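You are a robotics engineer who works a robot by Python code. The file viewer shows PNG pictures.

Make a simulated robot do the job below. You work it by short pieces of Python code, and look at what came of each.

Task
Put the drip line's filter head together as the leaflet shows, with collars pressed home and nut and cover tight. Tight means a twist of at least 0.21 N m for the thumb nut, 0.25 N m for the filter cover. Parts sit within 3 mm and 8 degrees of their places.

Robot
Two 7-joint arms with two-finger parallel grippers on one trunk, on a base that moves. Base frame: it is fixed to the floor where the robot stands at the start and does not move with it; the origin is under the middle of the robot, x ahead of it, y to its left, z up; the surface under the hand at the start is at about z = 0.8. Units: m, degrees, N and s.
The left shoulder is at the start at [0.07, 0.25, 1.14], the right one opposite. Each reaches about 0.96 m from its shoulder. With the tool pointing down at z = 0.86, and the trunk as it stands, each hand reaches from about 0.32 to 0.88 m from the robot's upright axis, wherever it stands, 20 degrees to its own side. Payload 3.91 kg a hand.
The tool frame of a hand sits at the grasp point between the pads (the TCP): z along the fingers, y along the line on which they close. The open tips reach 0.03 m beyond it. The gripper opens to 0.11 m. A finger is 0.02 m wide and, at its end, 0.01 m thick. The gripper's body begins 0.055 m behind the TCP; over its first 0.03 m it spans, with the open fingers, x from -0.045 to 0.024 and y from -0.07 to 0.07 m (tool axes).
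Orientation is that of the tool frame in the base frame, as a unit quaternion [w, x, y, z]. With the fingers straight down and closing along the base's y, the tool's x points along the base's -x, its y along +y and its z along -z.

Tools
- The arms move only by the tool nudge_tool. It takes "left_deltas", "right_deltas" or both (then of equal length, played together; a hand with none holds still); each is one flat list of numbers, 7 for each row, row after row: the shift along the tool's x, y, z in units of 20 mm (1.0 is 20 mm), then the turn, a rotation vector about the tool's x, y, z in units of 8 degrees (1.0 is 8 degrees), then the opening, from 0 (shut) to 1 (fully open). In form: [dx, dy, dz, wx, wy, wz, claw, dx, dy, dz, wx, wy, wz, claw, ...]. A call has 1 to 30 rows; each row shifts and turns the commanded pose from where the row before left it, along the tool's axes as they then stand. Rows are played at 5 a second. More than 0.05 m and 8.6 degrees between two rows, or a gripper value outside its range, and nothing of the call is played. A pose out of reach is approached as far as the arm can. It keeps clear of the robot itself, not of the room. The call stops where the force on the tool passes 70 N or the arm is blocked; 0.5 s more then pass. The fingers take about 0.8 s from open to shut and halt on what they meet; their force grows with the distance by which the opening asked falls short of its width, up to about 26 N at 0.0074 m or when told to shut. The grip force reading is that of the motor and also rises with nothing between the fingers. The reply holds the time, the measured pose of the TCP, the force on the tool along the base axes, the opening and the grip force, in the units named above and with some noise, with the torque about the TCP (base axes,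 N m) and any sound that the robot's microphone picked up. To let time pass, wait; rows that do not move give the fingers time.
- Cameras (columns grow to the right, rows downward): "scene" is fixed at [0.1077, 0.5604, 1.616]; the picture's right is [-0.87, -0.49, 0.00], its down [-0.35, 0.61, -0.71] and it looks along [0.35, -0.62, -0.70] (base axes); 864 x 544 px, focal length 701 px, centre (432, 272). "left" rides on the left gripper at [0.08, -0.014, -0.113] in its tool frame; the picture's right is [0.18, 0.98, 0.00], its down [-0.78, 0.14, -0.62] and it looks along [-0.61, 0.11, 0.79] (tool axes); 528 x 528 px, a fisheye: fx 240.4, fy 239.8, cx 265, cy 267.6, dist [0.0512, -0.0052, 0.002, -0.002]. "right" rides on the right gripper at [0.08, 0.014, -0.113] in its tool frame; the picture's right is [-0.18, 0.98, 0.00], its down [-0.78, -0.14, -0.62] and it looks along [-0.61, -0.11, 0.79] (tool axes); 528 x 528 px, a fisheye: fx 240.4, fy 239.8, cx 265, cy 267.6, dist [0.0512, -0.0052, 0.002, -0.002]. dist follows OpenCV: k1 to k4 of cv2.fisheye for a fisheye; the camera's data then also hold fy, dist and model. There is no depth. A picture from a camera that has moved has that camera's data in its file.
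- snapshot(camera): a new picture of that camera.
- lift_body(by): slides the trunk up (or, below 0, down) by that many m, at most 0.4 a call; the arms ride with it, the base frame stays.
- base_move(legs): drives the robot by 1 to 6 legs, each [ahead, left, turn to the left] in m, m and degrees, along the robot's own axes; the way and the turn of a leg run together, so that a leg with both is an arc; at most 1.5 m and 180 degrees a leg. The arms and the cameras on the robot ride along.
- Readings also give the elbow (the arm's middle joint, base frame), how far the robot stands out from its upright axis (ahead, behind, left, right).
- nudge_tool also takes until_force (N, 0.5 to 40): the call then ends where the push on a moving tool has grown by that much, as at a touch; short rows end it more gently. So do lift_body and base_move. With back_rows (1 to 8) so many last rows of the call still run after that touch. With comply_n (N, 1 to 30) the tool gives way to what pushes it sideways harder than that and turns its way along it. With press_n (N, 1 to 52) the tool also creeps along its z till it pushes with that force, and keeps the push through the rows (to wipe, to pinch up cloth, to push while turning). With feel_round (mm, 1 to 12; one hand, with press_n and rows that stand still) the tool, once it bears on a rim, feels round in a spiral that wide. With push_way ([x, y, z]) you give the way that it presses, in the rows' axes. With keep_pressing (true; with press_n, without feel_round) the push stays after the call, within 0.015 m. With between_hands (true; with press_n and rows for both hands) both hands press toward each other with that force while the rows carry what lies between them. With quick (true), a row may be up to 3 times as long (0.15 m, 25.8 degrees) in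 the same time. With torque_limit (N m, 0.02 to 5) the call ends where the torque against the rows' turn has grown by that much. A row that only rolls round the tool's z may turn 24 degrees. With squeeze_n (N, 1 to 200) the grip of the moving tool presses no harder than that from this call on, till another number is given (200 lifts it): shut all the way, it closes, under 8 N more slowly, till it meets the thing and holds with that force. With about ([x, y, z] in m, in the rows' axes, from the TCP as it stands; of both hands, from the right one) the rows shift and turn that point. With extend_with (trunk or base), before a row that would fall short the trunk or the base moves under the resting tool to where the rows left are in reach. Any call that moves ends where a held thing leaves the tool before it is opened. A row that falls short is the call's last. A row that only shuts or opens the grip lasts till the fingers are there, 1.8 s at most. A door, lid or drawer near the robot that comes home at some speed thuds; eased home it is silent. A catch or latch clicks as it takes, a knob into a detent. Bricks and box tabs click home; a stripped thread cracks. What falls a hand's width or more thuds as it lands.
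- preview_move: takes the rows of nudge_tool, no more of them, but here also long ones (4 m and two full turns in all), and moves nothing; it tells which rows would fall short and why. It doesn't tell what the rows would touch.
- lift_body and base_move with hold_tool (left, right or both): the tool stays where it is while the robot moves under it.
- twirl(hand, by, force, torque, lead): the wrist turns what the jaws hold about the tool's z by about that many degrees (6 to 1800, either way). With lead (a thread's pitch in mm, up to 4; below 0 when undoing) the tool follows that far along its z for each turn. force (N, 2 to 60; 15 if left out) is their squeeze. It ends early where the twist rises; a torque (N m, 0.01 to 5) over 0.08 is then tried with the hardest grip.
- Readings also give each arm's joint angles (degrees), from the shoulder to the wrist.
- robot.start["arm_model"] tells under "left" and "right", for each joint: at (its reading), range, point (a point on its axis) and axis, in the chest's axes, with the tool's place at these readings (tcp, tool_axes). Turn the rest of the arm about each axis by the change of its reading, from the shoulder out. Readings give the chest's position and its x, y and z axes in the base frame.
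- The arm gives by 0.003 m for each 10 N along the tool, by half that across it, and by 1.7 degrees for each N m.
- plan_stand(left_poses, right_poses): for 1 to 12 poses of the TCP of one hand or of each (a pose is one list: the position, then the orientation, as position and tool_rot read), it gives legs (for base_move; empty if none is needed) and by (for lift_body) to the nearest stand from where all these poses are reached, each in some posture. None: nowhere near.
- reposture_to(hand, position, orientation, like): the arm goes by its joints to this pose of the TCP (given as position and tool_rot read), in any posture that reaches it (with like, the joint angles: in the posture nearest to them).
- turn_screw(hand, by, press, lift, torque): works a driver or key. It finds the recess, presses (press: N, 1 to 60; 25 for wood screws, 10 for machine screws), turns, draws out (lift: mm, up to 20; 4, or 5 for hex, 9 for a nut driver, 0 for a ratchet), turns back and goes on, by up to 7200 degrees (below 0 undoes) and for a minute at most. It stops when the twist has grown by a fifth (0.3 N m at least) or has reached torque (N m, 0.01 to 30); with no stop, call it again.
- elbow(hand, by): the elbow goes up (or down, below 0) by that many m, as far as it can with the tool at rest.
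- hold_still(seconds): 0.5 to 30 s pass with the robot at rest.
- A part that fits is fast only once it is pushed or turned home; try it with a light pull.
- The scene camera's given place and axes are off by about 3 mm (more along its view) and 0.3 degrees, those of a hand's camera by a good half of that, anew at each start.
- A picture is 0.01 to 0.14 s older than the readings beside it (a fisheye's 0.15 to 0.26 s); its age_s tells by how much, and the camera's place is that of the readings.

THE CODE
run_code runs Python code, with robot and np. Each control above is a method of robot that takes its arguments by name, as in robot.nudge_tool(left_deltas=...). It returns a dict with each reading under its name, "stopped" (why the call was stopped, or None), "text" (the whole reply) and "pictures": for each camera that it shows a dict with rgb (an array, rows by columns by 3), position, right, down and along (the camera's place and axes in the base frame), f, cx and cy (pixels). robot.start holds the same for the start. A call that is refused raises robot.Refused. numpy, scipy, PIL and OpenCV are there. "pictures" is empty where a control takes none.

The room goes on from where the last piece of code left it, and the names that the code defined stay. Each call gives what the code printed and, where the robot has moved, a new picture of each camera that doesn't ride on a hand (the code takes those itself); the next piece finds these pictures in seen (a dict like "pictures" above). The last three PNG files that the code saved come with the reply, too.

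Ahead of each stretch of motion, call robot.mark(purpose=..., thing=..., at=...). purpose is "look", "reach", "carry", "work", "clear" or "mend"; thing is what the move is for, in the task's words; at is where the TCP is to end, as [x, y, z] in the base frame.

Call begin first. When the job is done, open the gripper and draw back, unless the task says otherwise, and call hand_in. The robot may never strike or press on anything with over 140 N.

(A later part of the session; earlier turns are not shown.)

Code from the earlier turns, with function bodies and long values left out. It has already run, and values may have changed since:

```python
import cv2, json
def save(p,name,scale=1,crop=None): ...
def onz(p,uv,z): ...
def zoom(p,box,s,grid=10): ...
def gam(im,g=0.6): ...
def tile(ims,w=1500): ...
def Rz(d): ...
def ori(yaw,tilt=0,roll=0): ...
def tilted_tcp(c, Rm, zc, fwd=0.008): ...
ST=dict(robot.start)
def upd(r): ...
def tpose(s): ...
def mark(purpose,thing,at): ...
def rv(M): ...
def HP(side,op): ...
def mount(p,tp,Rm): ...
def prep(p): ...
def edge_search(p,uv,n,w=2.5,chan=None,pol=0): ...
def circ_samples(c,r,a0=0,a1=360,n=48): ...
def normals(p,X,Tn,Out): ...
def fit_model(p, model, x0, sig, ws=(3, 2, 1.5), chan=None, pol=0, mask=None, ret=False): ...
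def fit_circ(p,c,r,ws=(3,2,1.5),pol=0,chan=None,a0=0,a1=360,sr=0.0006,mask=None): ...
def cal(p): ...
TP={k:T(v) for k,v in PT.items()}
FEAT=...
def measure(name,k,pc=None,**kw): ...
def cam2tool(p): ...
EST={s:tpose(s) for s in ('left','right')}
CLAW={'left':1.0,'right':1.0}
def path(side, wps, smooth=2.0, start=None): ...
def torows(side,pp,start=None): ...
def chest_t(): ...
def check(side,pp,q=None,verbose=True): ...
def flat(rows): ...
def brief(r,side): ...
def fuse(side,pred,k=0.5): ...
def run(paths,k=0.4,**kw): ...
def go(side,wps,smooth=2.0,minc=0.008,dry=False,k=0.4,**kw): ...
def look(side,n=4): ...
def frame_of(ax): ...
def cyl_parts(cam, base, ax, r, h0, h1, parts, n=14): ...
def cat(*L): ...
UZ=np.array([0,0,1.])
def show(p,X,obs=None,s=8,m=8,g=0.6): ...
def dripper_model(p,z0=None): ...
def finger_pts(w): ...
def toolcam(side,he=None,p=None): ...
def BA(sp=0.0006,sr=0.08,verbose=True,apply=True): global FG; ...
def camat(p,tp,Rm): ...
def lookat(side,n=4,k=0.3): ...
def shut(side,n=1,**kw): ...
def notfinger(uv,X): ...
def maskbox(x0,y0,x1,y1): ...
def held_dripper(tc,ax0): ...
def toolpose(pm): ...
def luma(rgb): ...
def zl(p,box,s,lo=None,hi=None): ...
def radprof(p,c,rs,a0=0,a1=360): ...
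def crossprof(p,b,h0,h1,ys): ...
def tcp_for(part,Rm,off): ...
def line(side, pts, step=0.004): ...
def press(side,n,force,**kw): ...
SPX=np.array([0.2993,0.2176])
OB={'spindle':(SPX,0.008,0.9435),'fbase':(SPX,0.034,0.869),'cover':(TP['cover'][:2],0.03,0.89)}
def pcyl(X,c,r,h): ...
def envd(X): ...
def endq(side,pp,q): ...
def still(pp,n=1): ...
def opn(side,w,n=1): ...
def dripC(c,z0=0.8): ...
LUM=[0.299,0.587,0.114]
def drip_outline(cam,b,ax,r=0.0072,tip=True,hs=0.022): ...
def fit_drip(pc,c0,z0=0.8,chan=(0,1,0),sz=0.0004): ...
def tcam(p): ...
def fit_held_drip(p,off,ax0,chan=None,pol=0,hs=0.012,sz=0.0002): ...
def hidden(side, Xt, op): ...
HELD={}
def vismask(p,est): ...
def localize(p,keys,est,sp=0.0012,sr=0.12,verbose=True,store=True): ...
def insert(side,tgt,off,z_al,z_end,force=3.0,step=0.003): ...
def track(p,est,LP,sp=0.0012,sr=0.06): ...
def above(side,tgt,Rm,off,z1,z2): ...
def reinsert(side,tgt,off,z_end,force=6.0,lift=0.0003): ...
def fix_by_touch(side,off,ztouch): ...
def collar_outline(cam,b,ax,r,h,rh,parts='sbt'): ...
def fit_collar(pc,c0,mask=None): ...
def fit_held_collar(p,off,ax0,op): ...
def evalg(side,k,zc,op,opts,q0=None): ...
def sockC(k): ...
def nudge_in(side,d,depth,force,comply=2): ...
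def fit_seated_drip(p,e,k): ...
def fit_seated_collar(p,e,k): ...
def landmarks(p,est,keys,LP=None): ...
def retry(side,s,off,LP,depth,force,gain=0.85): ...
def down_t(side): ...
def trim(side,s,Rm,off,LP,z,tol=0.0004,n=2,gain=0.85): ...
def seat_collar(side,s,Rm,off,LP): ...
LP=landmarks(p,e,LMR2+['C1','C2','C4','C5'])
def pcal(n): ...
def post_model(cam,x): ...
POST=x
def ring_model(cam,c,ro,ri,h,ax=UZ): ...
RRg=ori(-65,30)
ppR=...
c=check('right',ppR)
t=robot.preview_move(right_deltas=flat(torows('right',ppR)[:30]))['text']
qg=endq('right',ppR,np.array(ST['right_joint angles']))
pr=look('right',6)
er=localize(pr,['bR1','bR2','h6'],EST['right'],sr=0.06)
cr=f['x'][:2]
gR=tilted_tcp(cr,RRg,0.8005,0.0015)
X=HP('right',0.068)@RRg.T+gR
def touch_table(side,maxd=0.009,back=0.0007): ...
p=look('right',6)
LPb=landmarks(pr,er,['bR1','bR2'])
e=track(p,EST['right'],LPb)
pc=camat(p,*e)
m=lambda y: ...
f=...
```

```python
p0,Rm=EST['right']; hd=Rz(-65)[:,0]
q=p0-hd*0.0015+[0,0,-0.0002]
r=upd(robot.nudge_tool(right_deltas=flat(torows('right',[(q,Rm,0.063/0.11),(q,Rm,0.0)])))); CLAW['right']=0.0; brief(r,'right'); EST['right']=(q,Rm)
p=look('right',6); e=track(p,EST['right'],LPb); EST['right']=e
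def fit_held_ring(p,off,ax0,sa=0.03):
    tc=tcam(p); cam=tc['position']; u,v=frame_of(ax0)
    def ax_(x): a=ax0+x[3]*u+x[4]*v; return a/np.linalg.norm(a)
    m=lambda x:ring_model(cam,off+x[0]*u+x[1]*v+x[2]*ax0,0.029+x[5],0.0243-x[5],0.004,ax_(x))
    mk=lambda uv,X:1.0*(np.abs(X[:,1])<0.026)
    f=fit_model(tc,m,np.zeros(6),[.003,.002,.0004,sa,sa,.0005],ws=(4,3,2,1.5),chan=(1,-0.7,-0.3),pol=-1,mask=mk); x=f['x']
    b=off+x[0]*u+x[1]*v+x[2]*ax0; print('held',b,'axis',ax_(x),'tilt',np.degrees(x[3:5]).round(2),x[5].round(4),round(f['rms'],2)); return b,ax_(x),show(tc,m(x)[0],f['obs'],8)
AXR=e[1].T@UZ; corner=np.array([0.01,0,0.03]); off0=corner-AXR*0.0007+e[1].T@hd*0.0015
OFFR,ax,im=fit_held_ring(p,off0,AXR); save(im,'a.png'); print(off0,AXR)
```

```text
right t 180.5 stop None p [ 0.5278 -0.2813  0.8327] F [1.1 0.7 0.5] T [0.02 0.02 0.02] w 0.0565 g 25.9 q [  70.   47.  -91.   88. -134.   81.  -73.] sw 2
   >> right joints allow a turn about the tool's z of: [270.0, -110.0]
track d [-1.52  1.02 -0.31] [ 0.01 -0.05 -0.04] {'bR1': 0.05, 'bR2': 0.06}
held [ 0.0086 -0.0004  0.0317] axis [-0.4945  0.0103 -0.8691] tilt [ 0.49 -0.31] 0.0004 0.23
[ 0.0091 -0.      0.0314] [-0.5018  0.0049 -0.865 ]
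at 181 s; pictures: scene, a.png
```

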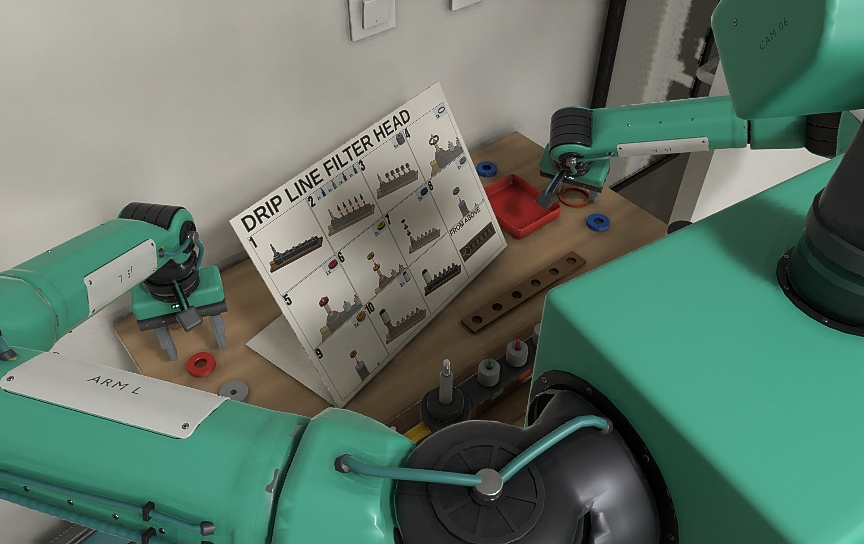

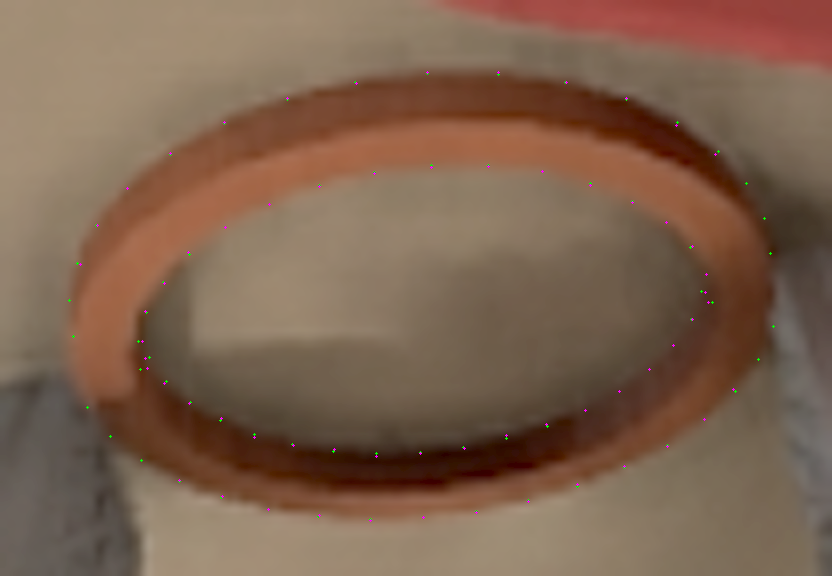

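```python
HELD['right']=None
RP=ori(10,30); T_=lambda z:tcp_for([SPX[0],SPX[1],z],RP,OFFR)
ppR=still(path('right',[(EST['right'][0]+[0,0,0.045],None,None,0.018),([0.46,-0.16,0.93],ori(-45,30),None),([0.34,0.08,1.0],ori(0,30),None),(T_(0.972),RP,None,0.03),(T_(0.945),RP,None,0.015),(T_(0.885),RP,None,0.02)]),2); c=check('right',ppR)
t=robot.preview_move(right_deltas=flat(torows('right',ppR)[:30]))['text']; print(t)
for q,Rm,_ in ppR[-14:]: print((q+Rm@OFFR-[*SPX,0]).round(3),end='')
assert c>0.012 and 'every' in t
mark('carry','O-ring',T_(0.853))
r=run({'right':ppR})
p=look('right',6); save(p,'r.png',2)
LMS=['scrA','scrB','scrC','yL','bL','nut','plate','h1','h2','h3','h4']
e=localize(p,LMS,EST['right']); EST['right']=e; LP=landmarks(p,e,LMS+['C1','C2','C3']); pc=camat(p,*e)
print({k:((v-TP[k])[:2]*1000).round(2) for k,v in LP.items()})
OFFR,ax,im=fit_held_ring(p,OFFR,AXR)
save(tile([im,show(pc,post_model(pc['position'],POST)[0],None,6,g=0.45)]),'a.png')
```

```text
right 29 rows; ikerr 0.0002 {'arm-door': (0.055, 2), 'hand-leaf': (0.061, 0), 'hand-mani': (0.04, 26), 'hand-spindle': (0.0, 22), 'hand-fbase': (0.018, 28), 'hand-spindle2': (0.0, 24), 'hand-fbase2': (0.032, 28)} q [  75.    6. -102.  126. -140.   96.  -77.] sw -6
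every row is in reach
[ 0.052 -0.141  0.966][ 0.04  -0.113  0.969][ 0.03  -0.085  0.97 ][ 0.02  -0.057  0.97 ][ 0.011 -0.029  0.971][ 0.003 -0.008  0.968][ 0.    -0.     0.958][0.    0.    0.942][0.    0.    0.924][0.    0.    0.904][0.   0.   0.89][0.    0.    0.885][0.    0.    0.885][0.    0.    0.885]Traceback (most recent call last):
  File "code90", line 7, in <module>
    assert c>0.012 and 'every' in t
           ^^^^^^^^^^^^^^^^^^^^^^^^
AssertionError
at 181 s; pictures: scene
```

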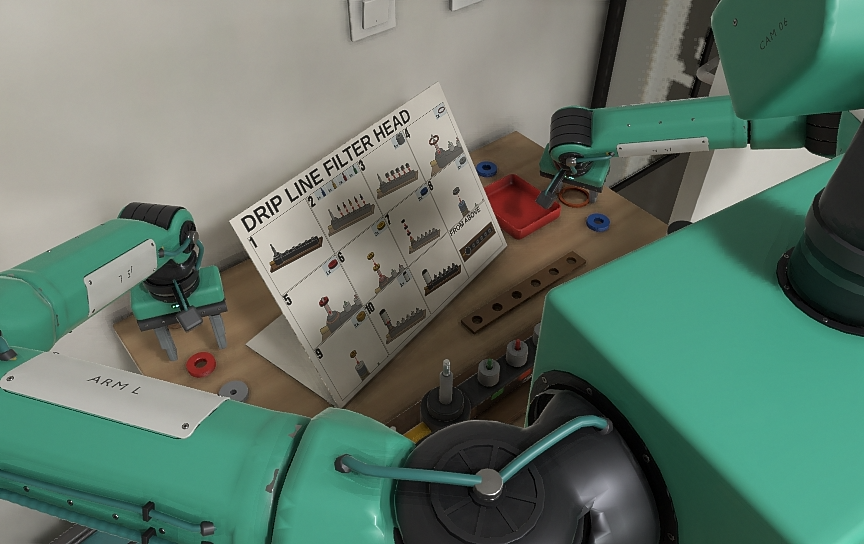

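```python
import inspect
c=check('right',[(p,Rm,0.0565/0.11) for p,Rm,_ in ppR])
print(c, {k:(v if not hasattr(v,'shape') else v.shape) for k,v in OB.items()})
print([np.round(p+Rm@OFFR,3).tolist() for p,Rm,_ in ppR][::2])
t=robot.preview_move(right_deltas=flat(torows('right',ppR)))['text']; print(t[:200])
```

```text
right 29 rows; ikerr 0.0002 {'arm-door': (0.055, 2), 'hand-leaf': (0.061, 0), 'hand-mani': (0.04, 28), 'hand-spindle': (0.025, 22), 'hand-fbase': (0.019, 28), 'hand-spindle2': (0.022, 28), 'hand-fbase2': (0.032, 28)} q [  75.    6. -102.  126. -140.   96.  -77.] sw -6
0.019 {'spindle': (array([0.2992, 0.2175]), 0.0045, 0.946), 'fbase': (array([0.2992, 0.2175]), 0.024, 0.868), 'cover': (array([ 0.2868, -0.2602]), 0.03, 0.89), 'spindle2': (array([0.2992, 0.2175]), 0.008, 0.921), 'fbase2': (array([0.2992, 0.2175]), 0.033, 0.854)}
[[0.531, -0.289, 0.805], [0.53, -0.287, 0.835], [0.51, -0.249, 0.863], [0.48, -0.193, 0.887], [0.451, -0.134, 0.907], [0.422, -0.074, 0.925], [0.393, -0.014, 0.942], [0.364, 0.047, 0.959], [0.339, 0.105, 0.969], [0.32, 0.16, 0.97], [0.302, 0.209, 0.968], [0.299, 0.218, 0.942], [0.299, 0.218, 0.904], [0.299, 0.218, 0.885], [0.299, 0.218, 0.885]]
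every row is in reach
at 181 s; pictures: scene
```

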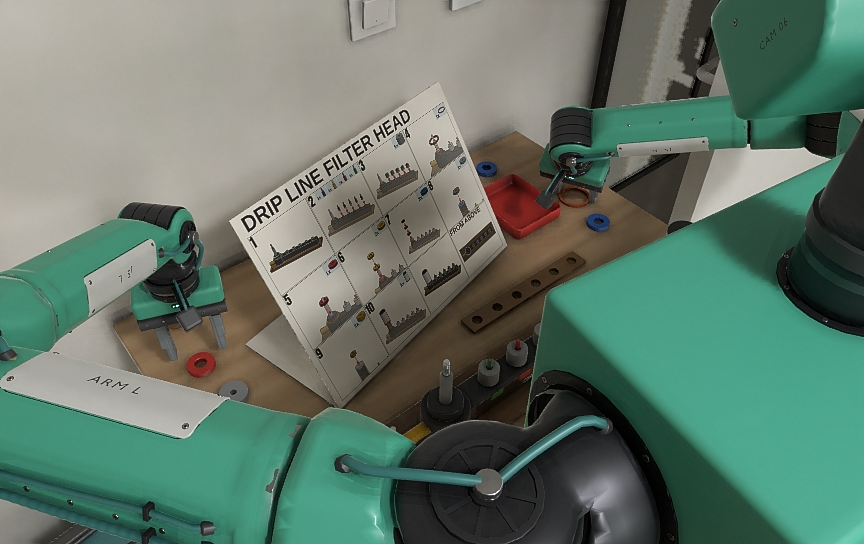

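```python
mark('carry','O-ring',T_(0.853))
r=run({'right':ppR})
p=look('right',6); pR=p
e=localize(p,['scrA','scrB','scrC','h1','h2','h3','h4','yL'],EST['right'])
M=landmarks(p,EST['right'],['scrA','scrB','scrC','h1','h2','h3','h4','yL','C1','C2','C3'])
print({k:((v-TP[k])*1000).round(2) for k,v in M.items()})
b,ax,im=fit_held_ring(p,OFFR,AXR)
save(gam(p['rgb'],.6),'a.png',2); save(im,'b.png')
```

```text
right t 186.5 stop None p [0.2912 0.2179 0.917 ] F [-0.3  0.3  0. ] T [-0.    0.01  0.01] w 0.0565 g 26.5 q [  78.    5. -104.  127. -137.   94.  -74.] sw -2
   >> right joints allow a turn about the tool's z of: [280.0, -130.0]
   err mm [0.3 1.4 0.3] deg [-0.06  0.07  0.23]
loc d [ 1.1  -0.51  0.56] [ 0.03 -0.04 -0.03] {'scrA': 0.01, 'scrB': 0.02, 'h1': 0.13, 'h2': 0.16, 'h3': 0.09, 'h4': 0.07, 'yL': 0.37}
{'scrA': array([-1.85,  0.22,  0.  ]), 'scrB': array([-1.53,  0.21,  0.  ]), 'h1': array([-1.74,  0.8 ,  0.  ]), 'h2': array([-2.22,  1.14,  0.  ]), 'h3': array([-1.65,  1.19,  0.  ]), 'h4': array([-1.88,  1.53,  0.  ]), 'yL': array([-2.74, -0.26,  0.  ]), 'C1': array([-2.19,  1.16,  0.  ]), 'C2': array([-2.15,  1.81,  0.  ]), 'C3': array([-2.04,  1.74,  0.  ])}
held [ 0.0089 -0.0005  0.0314] axis [-0.4872  0.012  -0.8732] tilt [ 0.96 -0.4 ] 0.0003 0.45
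at 187 s; pictures: scene, a.png, b.png
```

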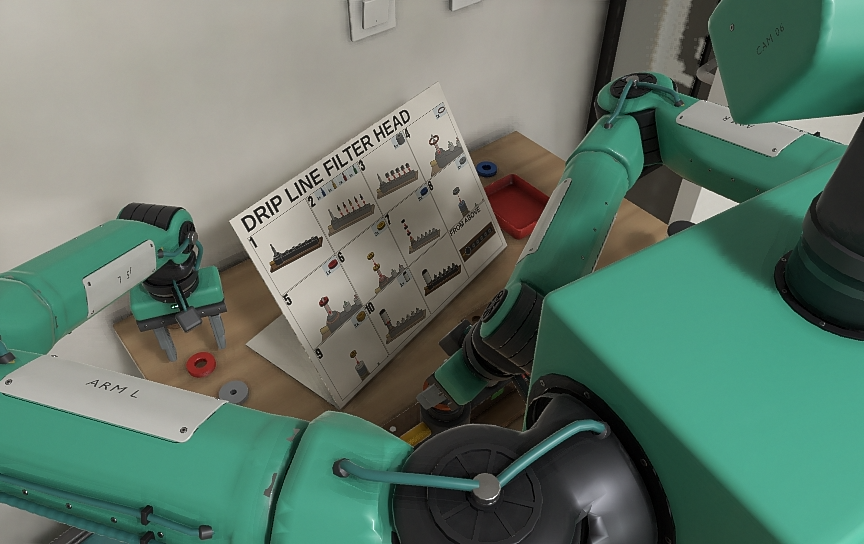

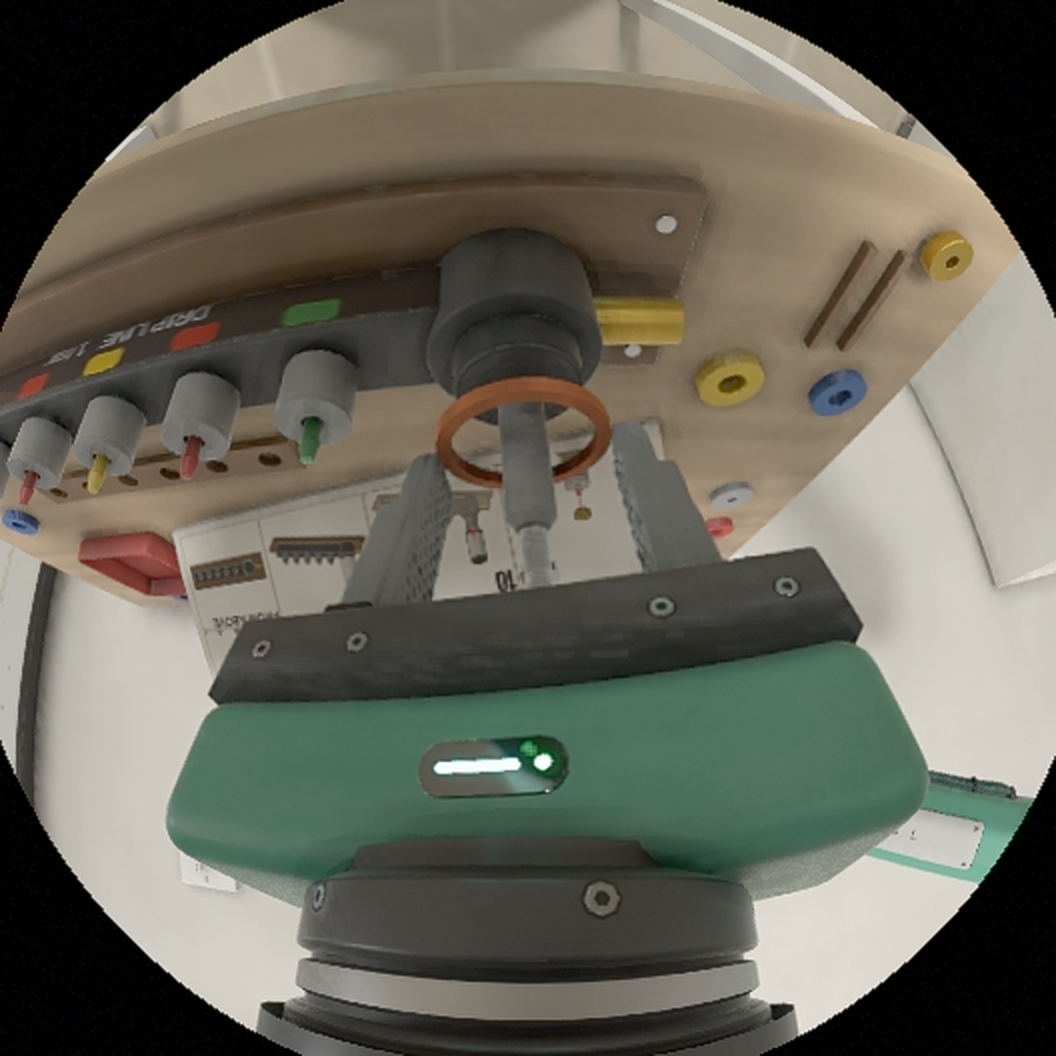

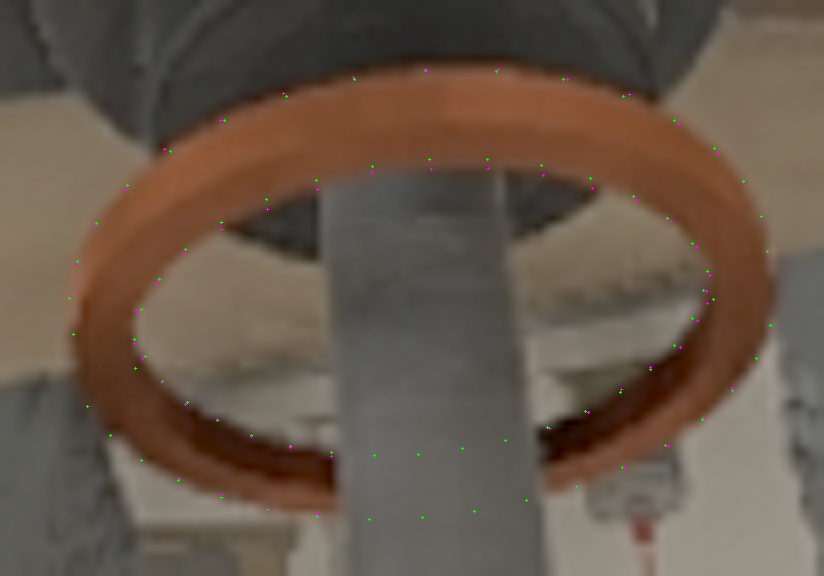

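```python
print(POST)
pc=camat(p,*e); cam=pc['position']
bw=e[0]+e[1]@b; print('ring',bw,'axis',e[1]@ax)
mk0=vismask(p,e)
def ringmask(uv,X):
    a=p['rgb'].astype(float); red=(a[...,0]-a[...,2])>45
    red=cv2.dilate(red.astype(np.uint8),np.ones((7,7),np.uint8))>0
    tc_=tcam(p); 
    u=np.clip(np.round(uv).astype(int),0,527)
    return mk0(uv,X)*(~(red[u[:,1],u[:,0]]&(a[u[:,1],u[:,0],0]-a[u[:,1],u[:,0],1]>35)))
f=fit_model(pc,lambda x:post_model(cam,x),POST,[.001,.001,.0005,.0003,.0005,.0003,.0005,.0004,.0005,.0004],chan=LUM,mask=ringmask)
print(f['x'].round(4),f['rms'],f['n'])
save(show(pc,post_model(cam,f['x'])[0],f['obs'],6,g=0.5),'a.png')
```

```text
[0.2992 0.2175 0.9454 0.0036 0.92   0.0081 0.868  0.0236 0.8528 0.0327]
ring [0.3001 0.2174 0.8858] axis [-0.0168  0.0091  0.9998]
[0.2994 0.2176 0.9454 0.0036 0.92   0.0078 0.8682 0.0238 0.8526 0.0325] 0.4496509719893693 34
at 187 s; pictures: a.png
```

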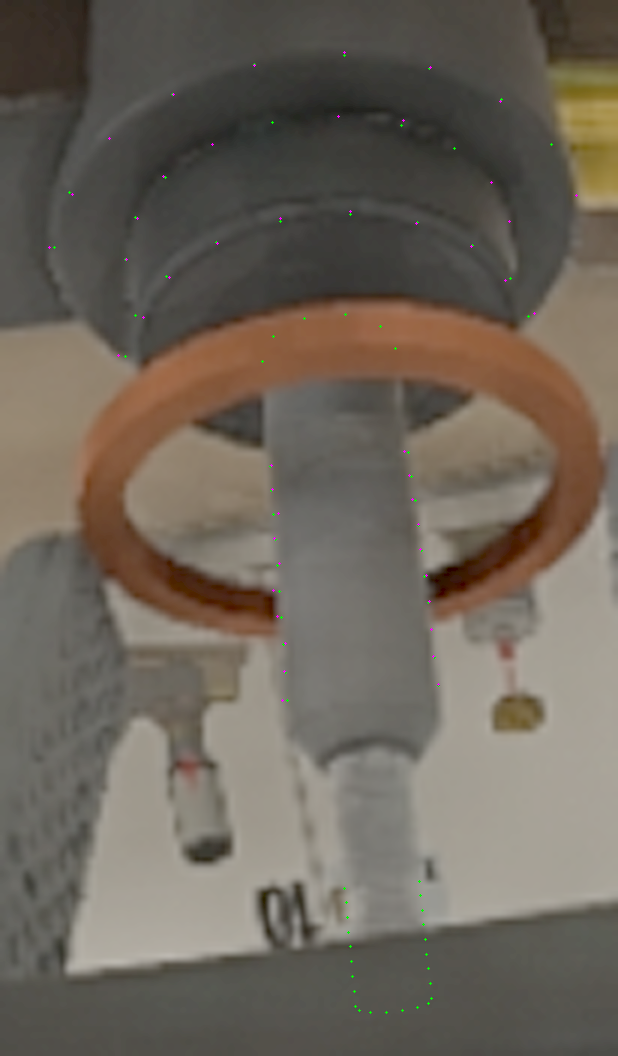

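```python
EST['right']=e; OFFR=b; AXR=ax
SP=np.array([0.2993,0.2175,0.868])
Rm=e[1]
r=run({'right':still(line('right',[tcp_for([*SP[:2],0.872],Rm,OFFR)],0.007),2)},k=0.1)
LPR={k:TP[k] for k in ['scrA','scrB','h1','h2','h3','h4','C1','C2']}
M=landmarks(pR,e,list(LPR)); LPR={k:M[k] for k in M}
p=look('right',6); e=track(p,EST['right'],LPR); EST['right']=e; bw=e[0]+e[1]@OFFR; print(bw,(bw-SP)*1000)
save(gam(zoom(p,(190,120,340,300),5),.5),'a.png')
```

```text
right t 187.4 stop None p [0.29   0.2167 0.9047] F [-0.1  0.8  0. ] T [0.01 0.03 0.  ] w 0.0565 g 26.0 q [  77.    5. -106.  126. -139.   93.  -74.] sw -2
   >> right joints allow a turn about the tool's z of: [280.0, -130.0]
   err mm [-1.3  0.1  1.1] deg [-0.07  0.09  0.17]
track d [-0.08  0.79 -0.01] [-0.08  0.01 -0.12] {'scrA': 0.17, 'scrB': 0.05, 'h1': 0.13, 'h3': 0.16, 'h4': 0.12, 'C1': 0.05, 'C2': 0.1}
[0.2991 0.2182 0.8721] [-0.2105  0.7408  4.0982]
at 187 s; pictures: scene, a.png
```

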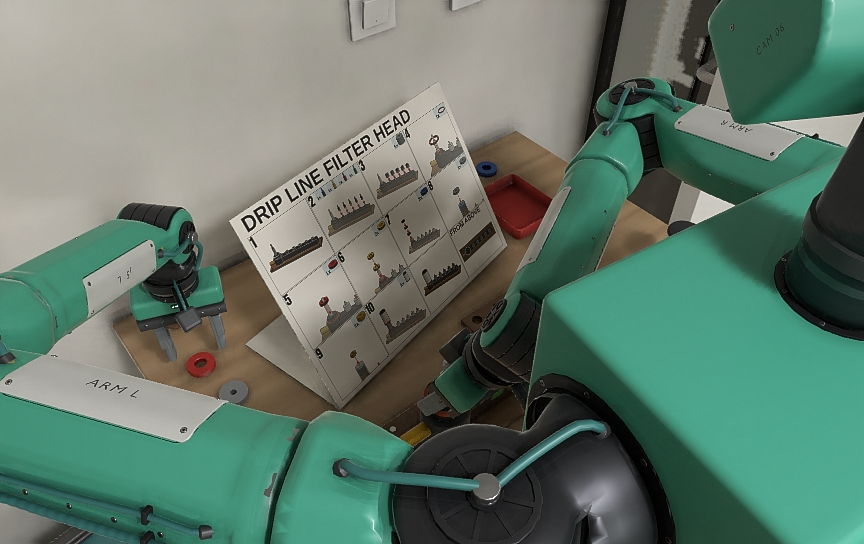

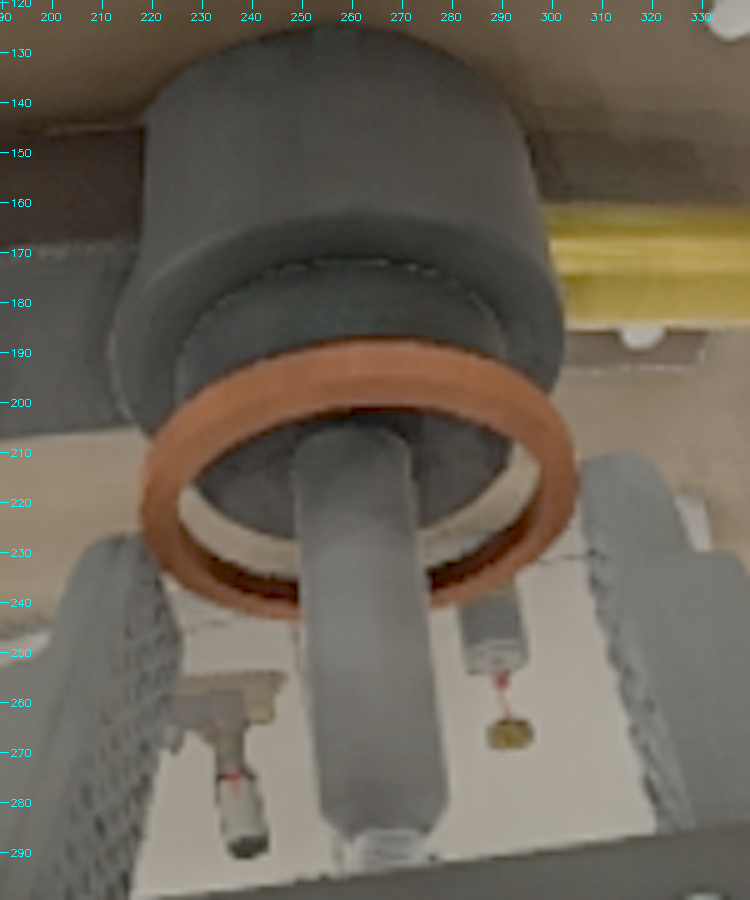

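```python
r=insert('right',[SP[0],SP[1]+0.0001],OFFR,0.8695,0.851,force=3.0)
p=look('right',6); e=track(p,EST['right'],LPR); EST['right']=e
b,ax,im=fit_held_ring(p,OFFR,AXR); print(e[0]+e[1]@b,e[1]@ax)
save(gam(zoom(p,(190,120,340,300),5),.5),'a.png')
```

```text
right t 190.1 stop stopped in row 9 (right hand): the force on the tool changed by as much as was asked; the commanded pose now lies on the row's line, as far along as the tool got p [0.2911 0.2171 0.8837] F [ 0.6  0.7 -0.6] T [ 0.02 -0.02 -0.03] w 0.0565 g 25.6 q [  76.    5. -108.  125. -142.   91.  -73.] sw -2
   >> right joints allow a turn about the tool's z of: [280.0, -130.0]
   >> stopped in row 9 (right hand): the force on the tool changed by as much as was asked; the commanded pose now lies on the row's line, as far along as the tool got
   part z [0.299  0.218  0.8521]
track d [ 1.52 -0.65 -0.37] [ 0.03  0.01 -0.02] {'scrB': 0.07, 'h1': 0.05, 'h2': 0.49, 'h4': 0.19, 'C1': 0.05, 'C2': 0.09}
held [0.0103 0.0002 0.0268] axis [-0.4893 -0.0042 -0.8721] tilt [-0.15  0.93] 0.0008 0.31
[0.2969 0.2174 0.855 ] [-0.0098 -0.0063  0.9999]
at 190 s; pictures: scene, a.png
```

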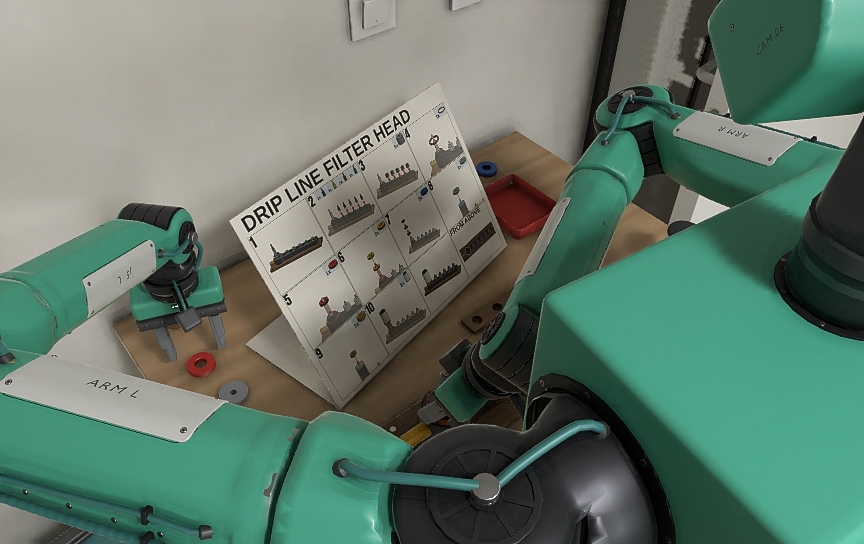

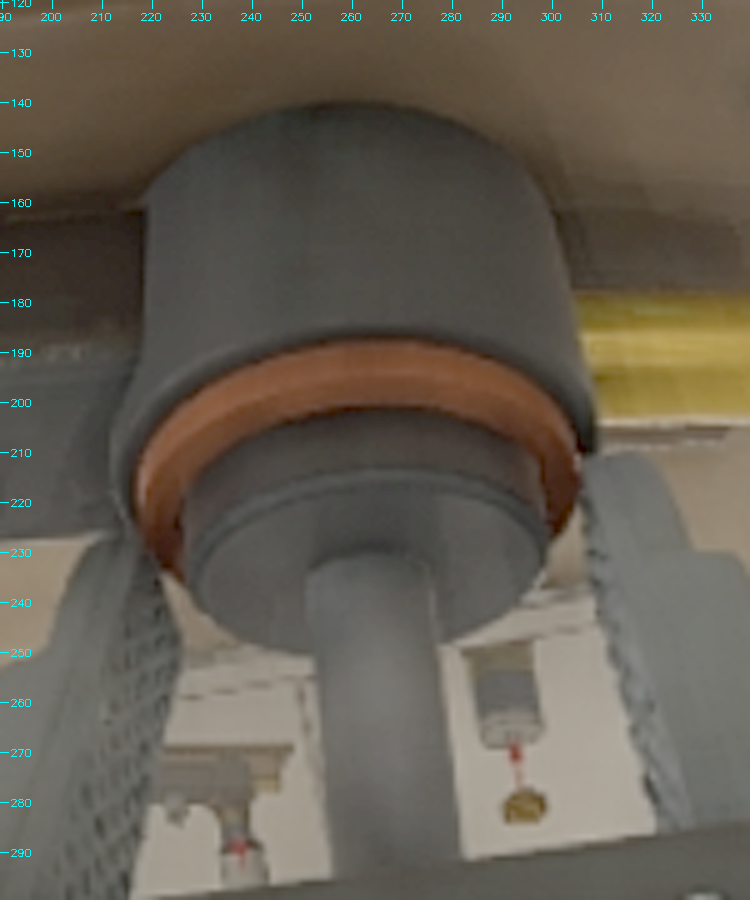

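```python
def disc_model(cam,c,ax,ro,h,ri):
    u,v=frame_of(ax); t=np.linspace(0,2*np.pi,20,endpoint=False)[:,None]; o=np.cos(t)*u+np.sin(t)*v; Tn=-np.sin(t)*u+np.cos(t)*v
    X,T,O=cyl_parts(cam,c,ax,ro,0,h,'bt',22); X2,T2,O2=cyl_parts(cam,c,ax,ro,0,h,'s',2)
    return cat((X,T,O),(X2,T2,O2),(c+ax*h+ri*o,Tn,-o))
pL,pc=lookat('left',6); cam=pc['position']; mk=vismask(pL,EST['left'])
m=lambda x:disc_model(cam,np.array([x[0],x[1],0.8005]),UZ,x[2],x[3],x[4])
f=fit_model(pc,m,[*TP['rL'][:2],0.021,0.008,0.0083],[.003,.003,.001,.001,.001],ws=(5,3,2,1.5),chan=LUM,mask=mk)
print(f['x'].round(4),f['rms'],f['n'],EST['left'][0]); fD=f
save(show(pc,m(f['x'])[0],f['obs'],10,g=0.6),'a.png'); save(gam(pL['rgb'],.6),'b.png',2)
```

```text
[0.6016 0.4262 0.02   0.0075 0.0085] 0.36638631161575724 48 [0.6003 0.4242 0.8674]
at 190 s; pictures: a.png, b.png
```

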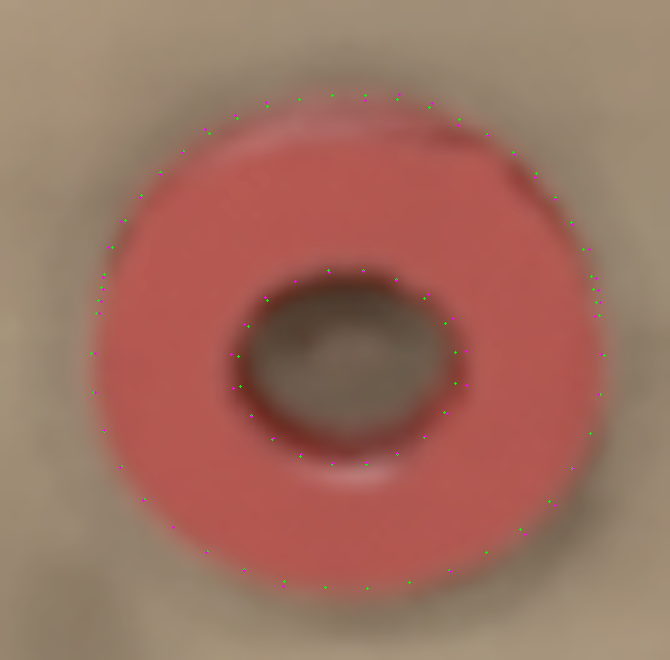

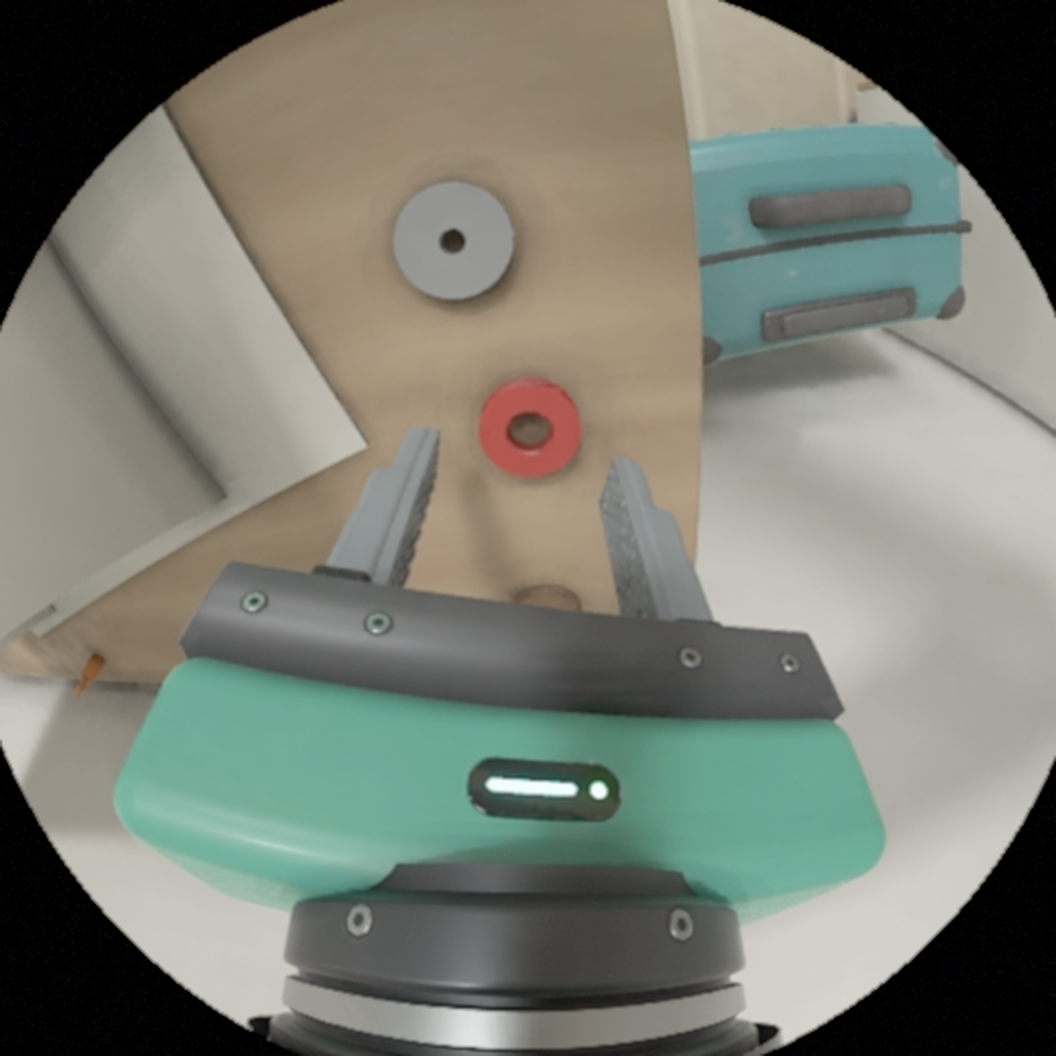

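```python
for yaw in (-60,-45,-30,0,30,45,60,75,90):
    Rg=ori(yaw); c=np.array([*TP['yR'][:2],0.8325])
    pp=path('right',[(EST['right'][0]+[0,0,0.05],None,0.068,0.02),(np.array([0.31,0.1,0.98]),None,None,0.04),(np.array([*c[:2],0.94]),Rg,0.056,0.04),(c,Rg,None,0.02)])
    print(yaw,end=' '); check('right',pp[6:])
```

```text
-60 right 18 rows; ikerr 0.0001 {'arm-door': (0.073, 2), 'hand-mani': (0.052, 17), 'hand-spindle': (0.073, 0), 'hand-cover': (0.0, 17), 'hand-spindle2': (0.074, 0)} q [  71.   65. -100.  123. -112.   72.  -66.] sw 8
-45 right 16 rows; ikerr 0.0002 {'arm-door': (0.073, 1), 'hand-mani': (0.043, 13), 'hand-spindle': (0.076, 0), 'hand-cover': (0.0, 15), 'hand-spindle2': (0.077, 0)} q [  74.   65. -103.  123. -112.   71.  -81.] sw 9
-30 right 15 rows; ikerr 0.0001 {'arm-door': (0.073, 1), 'hand-mani': (0.038, 12), 'hand-spindle': (0.07, 0), 'hand-cover': (0.0, 14), 'hand-spindle2': (0.071, 0)} q [  76.   65. -106.  123. -112.   70.  -95.] sw 10
0 right 14 rows; ikerr 0.0000 {'arm-door': (0.072, 1), 'hand-mani': (0.038, 13), 'hand-cover': (0.0, 13)} q [  80.   64. -111.  123. -111.   68. -124.] sw 13
30 right 14 rows; ikerr 0.0000 {'arm-door': (0.072, 1), 'hand-mani': (0.038, 11), 'hand-cover': (0.0, 13)} q [  85.   63. -116.  123. -110.   66. -154.] sw 15
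45 right 14 rows; ikerr 0.0000 {'arm-door': (0.072, 1), 'hand-mani': (0.042, 13), 'hand-cover': (0.014, 13)} q [  87.   63. -119.  123. -110.   65. -168.] sw 16
60 right 16 rows; ikerr 0.0208 {'arm-door': (0.072, 1), 'hand-mani': (0.046, 15), 'hand-spindle': (0.071, 0), 'hand-cover': (0.026, 14), 'hand-spindle2': (0.072, 0)} q [ 108.   51. -147.  124. -109.   49. -172.] sw 35
75 right 18 rows; ikerr 0.0487 {'arm-door': (0.073, 1), 'hand-mani': (0.052, 17), 'hand-spindle': (0.069, 0), 'hand-cover': (0.033, 17), 'hand-spindle2': (0.07, 0)} q [ 106.   49. -147.  127. -120.   52. -172.] sw 35
90 right 20 rows; ikerr 0.0763 {'arm-door': (0.072, 2), 'hand-mani': (0.056, 19), 'hand-spindle': (0.068, 0), 'hand-cover': (0.034, 19), 'hand-spindle2': (0.069, 0)} q [ 104.   47. -147.  130. -130.   55. -172.] sw 36
at 190 s; pictures: none, as the robot has not moved
```

```python
evalg('right','yR',0.802,0.056,[(-70,0),(-80,0),(-90,0),(-100,0),(-70,10),(-80,10),(-90,10),(-90,15),(50,0),(45,0)])
for yaw in (-90,-70,-50,-30,0,20):
    Rg=ori(yaw); c=np.array([*SP[:2],0.90])
    pp=path('right',[(EST['right'][0]+[0,0,0.08],None,0.04,0.02),(c+[0,0,0.09],Rg,0.04,0.04),(c,Rg,None,0.02)])
    print(yaw,end=' '); check('right',pp[3:])
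```

```text
yR -70 0 arm cover 0.088 hand cover 0.002 err 0.000 [  67.   66.  -95.  123. -113.   74.  -57.] margin 21
  yR -80 0 arm cover 0.088 hand cover 0.008 err 0.000 [  64.   66.  -92.  123. -113.   75.  -48.] margin 21
  yR -90 0 arm cover 0.088 hand cover 0.011 err 0.000 [  62.   66.  -89.  123. -114.   76.  -38.] margin 21
  yR -100 0 arm cover 0.088 hand cover 0.011 err 0.000 [  59.   66.  -86.  123. -114.   77.  -29.] margin 21
  yR -70 10 arm cover 0.104 hand cover 0.018 err 0.000 [  67.   62.  -97.  126. -123.   81.  -49.] margin 18
  yR -80 10 arm cover 0.105 hand cover 0.024 err 0.000 [  64.   62.  -94.  125. -122.   84.  -40.] margin 18
  yR -90 10 arm cover 0.104 hand cover 0.027 err 0.000 [  62.   61.  -90.  124. -121.   86.  -31.] margin 19
  yR -90 15 arm cover 0.105 hand cover 0.035 err 0.000 [  62.   59.  -91.  124. -124.   91.  -29.] margin 19
  yR 50 0 arm cover 0.090 hand cover 0.021 err 0.000 [  98.   58. -133.  123. -108.   57. -170.] margin 1
  yR 45 0 arm cover 0.090 hand cover 0.016 err 0.000 [  94.   60. -127.  123. -109.   61. -166.] margin 5
-90 right 23 rows; ikerr 0.0002 {'arm-cover': (0.074, 22), 'hand-mani': (0.025, 22), 'hand-spindle': (0.009, 22), 'hand-fbase': (0.002, 22), 'hand-spindle2': (0.007, 0), 'hand-fbase2': (0.016, 22)} q [  57.    6.  -79.  112. -119.  107.    0.] sw -30
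-70 right 20 rows; ikerr 0.0002 {'hand-mani': (0.024, 19), 'hand-spindle': (0.009, 19), 'hand-fbase': (0.002, 19), 'hand-spindle2': (0.007, 0), 'hand-fbase2': (0.016, 19)} q [  60.    7.  -82.  112. -117.  104.  -18.] sw -26
-50 right 18 rows; ikerr 0.0002 {'hand-mani': (0.024, 17), 'hand-spindle': (0.009, 17), 'hand-fbase': (0.002, 17), 'hand-spindle2': (0.007, 0), 'hand-fbase2': (0.016, 17)} q [  64.    7.  -86.  112. -114.  100.  -36.] sw -21
-30 right 15 rows; ikerr 0.0002 {'hand-mani': (0.024, 14), 'hand-spindle': (0.009, 14), 'hand-fbase': (0.002, 14), 'hand-spindle2': (0.007, 0), 'hand-fbase2': (0.016, 14)} q [  68.    7.  -89.  112. -111.   97.  -55.] sw -16
0 right 13 rows; ikerr 0.0002 {'hand-mani': (0.024, 12), 'hand-spindle': (0.009, 12), 'hand-fbase': (0.002, 12), 'hand-spindle2': (0.007, 0), 'hand-fbase2': (0.016, 12)} q [  73.    7.  -93.  112. -108.   91.  -83.] sw -10
20 right 12 rows; ikerr 0.0001 {'hand-mani': (0.024, 11), 'hand-spindle': (0.009, 11), 'hand-fbase': (0.002, 11), 'hand-spindle2': (0.007, 0), 'hand-fbase2': (0.016, 11)} q [  76.    7.  -96.  112. -106.   88. -102.] sw -6
at 190 s; pictures: none, as the robot has not moved
```

```python
p0,R0=EST['right']; CLAW['right']=0.0
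ppR=[(p0,R0,0.068/0.11)]*2
CLAW['right']=0.068/0.11
ppR+=path('right',[(p0+[-0.002,0,0.02],None,None,0.012),(p0+[-0.005,0,0.105],None,None,0.03)],1.5)
check('right',ppR)
gL=np.array([*fD['x'][:2],0.8322]); RL=ori(-20)
ppL=still(path('left',[(gL+[0,0,0.012],RL,None,0.016),(gL,RL,None,0.009)],1.0),1); check('left',ppL)
ppL+=[(gL,RL,0.0)]*4
print(len(ppR),len(ppL))
mark('clear','O-ring',ppR[-1][0])
r=run({'right':ppR,'left':ppL})
pL=look('left',6); pR=look('right',4)
save(tile([gam(zoom(pL,(190,170,340,300),5),.6),gam(zoom(pR,(190,100,340,250),5),.5)],1600),'a.png')
```

```text
right 9 rows; ikerr 0.0001 {'hand-mani': (0.006, 0), 'hand-spindle': (0.006, 1), 'hand-fbase': (0.011, 3), 'hand-spindle2': (0.023, 1), 'hand-fbase2': (0.002, 1)} q [  84.    5.  -96.  130. -128.   98.  -75.] sw -2
left 5 rows; ikerr 0.0002 {'arm-leaf': (0.041, 0), 'hand-leaf': (0.057, 0)} q [  88.   44. -116.   82.  -87.   63. -154.] sw 20
9 9
right t 192.8 stop None p [0.2861 0.2169 0.9872] F [-0.2 -0.2 -0.1] T [ 0.03  0.01 -0.01] w 0.0677 g 0.1 q [  84.    4.  -96.  130. -128.   98.  -74.] sw -2
   >> left joints allow a turn about the tool's z of: [10.0, -330.0]
   >> right joints allow a turn about the tool's z of: [260.0, -120.0]
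   err mm [-1.5  0.5 -1.1] deg [-0.13 -0.06 -0.02]
left t 192.8 stop None p [0.6025 0.4251 0.8325] F [-0.1 -0.3  0.3] T [0.   0.   0.02] w 0.0383 g 25.9 q [  88.   45. -115.   83.  -88.   63. -154.] sw 20
   >> left joints allow a turn about the tool's z of: [10.0, -330.0]
   >> right joints allow a turn about the tool's z of: [260.0, -120.0]
   err mm [ 0.8 -1.1  0.3] deg [-0.23 -0.12  0.06]
at 193 s; pictures: scene, a.png
```

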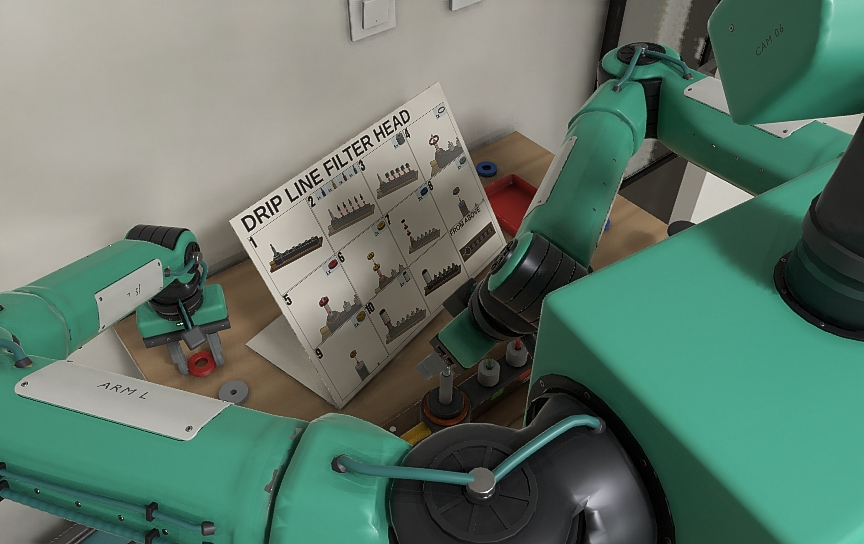

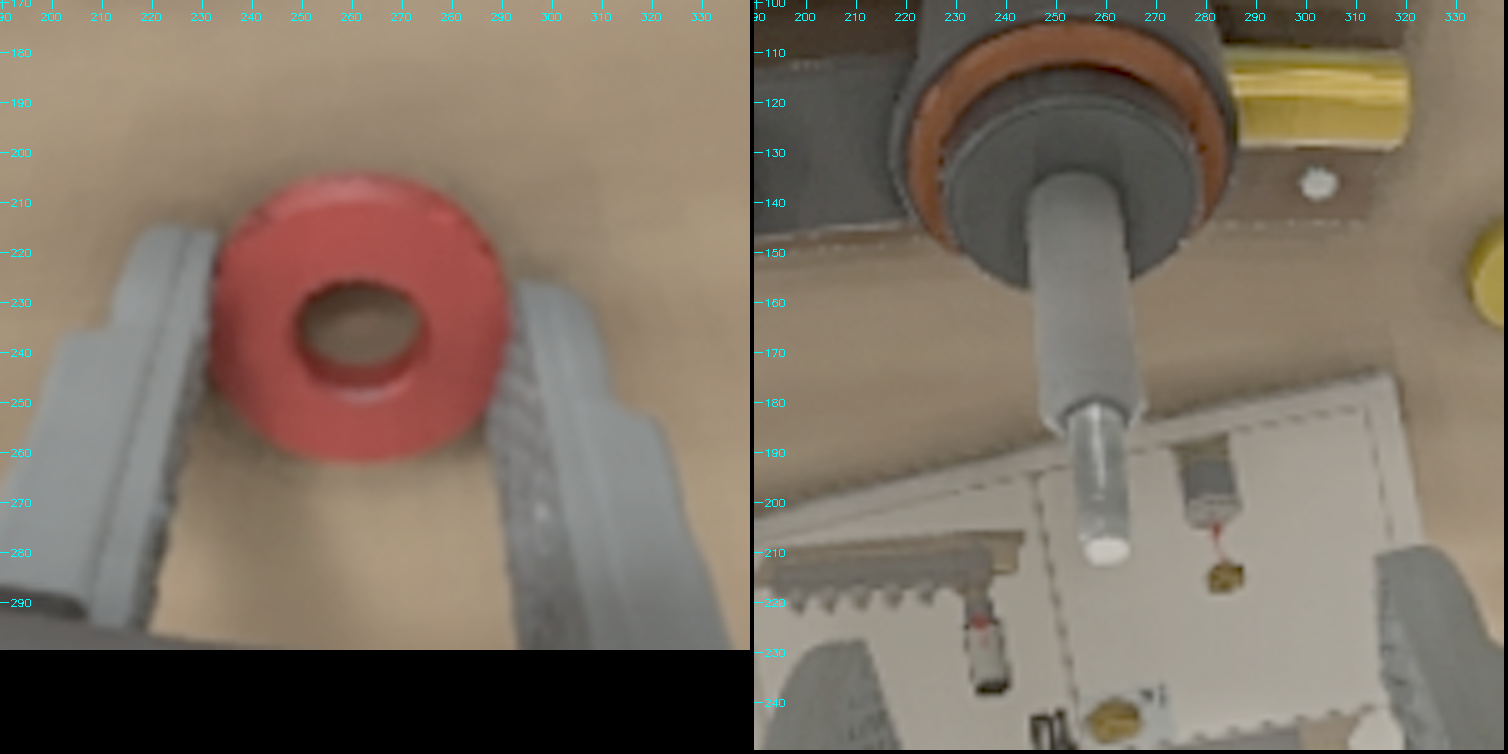

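```python
def fit_held_disc(p,off,ax0,sa=0.004,dims=(0.02,0.008,0.0085),sz=0.0006,chan=LUM,sd=(0.0002,0.0003,0.0003)):
    tc=tcam(p); cam=tc['position']; u,v=frame_of(ax0)
    def ax_(x): a=ax0+x[3]*u+x[4]*v; return a/np.linalg.norm(a)
    m=lambda x:disc_model(cam,off+x[0]*u+x[1]*v+x[2]*ax0,ax_(x),*x[5:8])
    mk=lambda uv,X:1.0*(np.abs(X[:,1])<0.9*dims[0])
    f=fit_model(tc,m,np.r_[np.zeros(5),dims],[.002,.002,sz,sa,sa,*sd],ws=(4,3,2,1.5),chan=chan,mask=mk); x=f['x']
    b=off+x[0]*u+x[1]*v+x[2]*ax0; print('held',b,'tilt',np.degrees(x[3:5]).round(2),x[5:].round(4),round(f['rms'],2),f['n']); return b,ax_(x),show(tc,m(x)[0],f['obs'],8)
e=EST['left']; AXL=e[1].T@UZ; o0=AXL*(0.8005-e[0][2])
OFFL,_,im=fit_held_disc(pL,o0,AXL); b2,_,im2=fit_held_disc(pL,o0,AXL,chan=None)
save(tile([im,im2]),'a.png')
for k in ('ring','rL'): FEAT.pop(k,None)
RLp=ori(-60)
for yw in (-90,-60,-40,-20):
    Rp=ori(yw); TL=lambda z:tcp_for([*SP[:2],z],Rp,OFFL)
    ppL=still(path('left',[(e[0]+[0,0.003,0.03],None,None,0.018),((0.53,0.445,0.905),None,None,0.04),((0.43,0.44,0.96),ori((yw-20)/2),None,0.042),((0.355,0.32,0.995),Rp,None,0.042),(TL(0.966),Rp,None,0.035),(TL(0.950),Rp,None,0.012)],2.0),2)
    check('left',[(a,b,0.04/0.11) for a,b,_ in ppL])
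```

```text
held [0.0003 0.     0.0317] tilt [0.07 0.03] [0.0204 0.0073 0.0085] 0.31 31
held [0.0003 0.     0.0318] tilt [1.8  0.03] [0.0201 0.0078 0.0084] 0.31 48
left 23 rows; ikerr 0.1551 {'arm-leaf': (0.039, 3), 'hand-leaf': (0.025, 5), 'hand-spindle': (0.019, 22), 'hand-spindle2': (0.034, 22)} q [  89.   32.  -95.  132.  -95.   87. -162.] sw 1
left 19 rows; ikerr 0.0002 {'arm-leaf': (0.04, 3), 'hand-leaf': (0.028, 5), 'hand-spindle': (0.019, 18), 'hand-spindle2': (0.034, 18)} q [ 102.   30. -109.  132.  -90.   74. -131.] sw 15
left 19 rows; ikerr 0.0002 {'arm-leaf': (0.039, 3), 'hand-leaf': (0.027, 5), 'hand-spindle': (0.019, 18), 'hand-spindle2': (0.034, 18)} q [ 102.   30. -109.  132.  -90.   74. -111.] sw 15
left 19 rows; ikerr 0.0002 {'arm-leaf': (0.039, 3), 'hand-leaf': (0.027, 5), 'hand-spindle': (0.019, 18), 'hand-spindle2': (0.034, 18)} q [ 102.   30. -109.  132.  -90.   74.  -92.] sw 15
at 193 s; pictures: a.png
```

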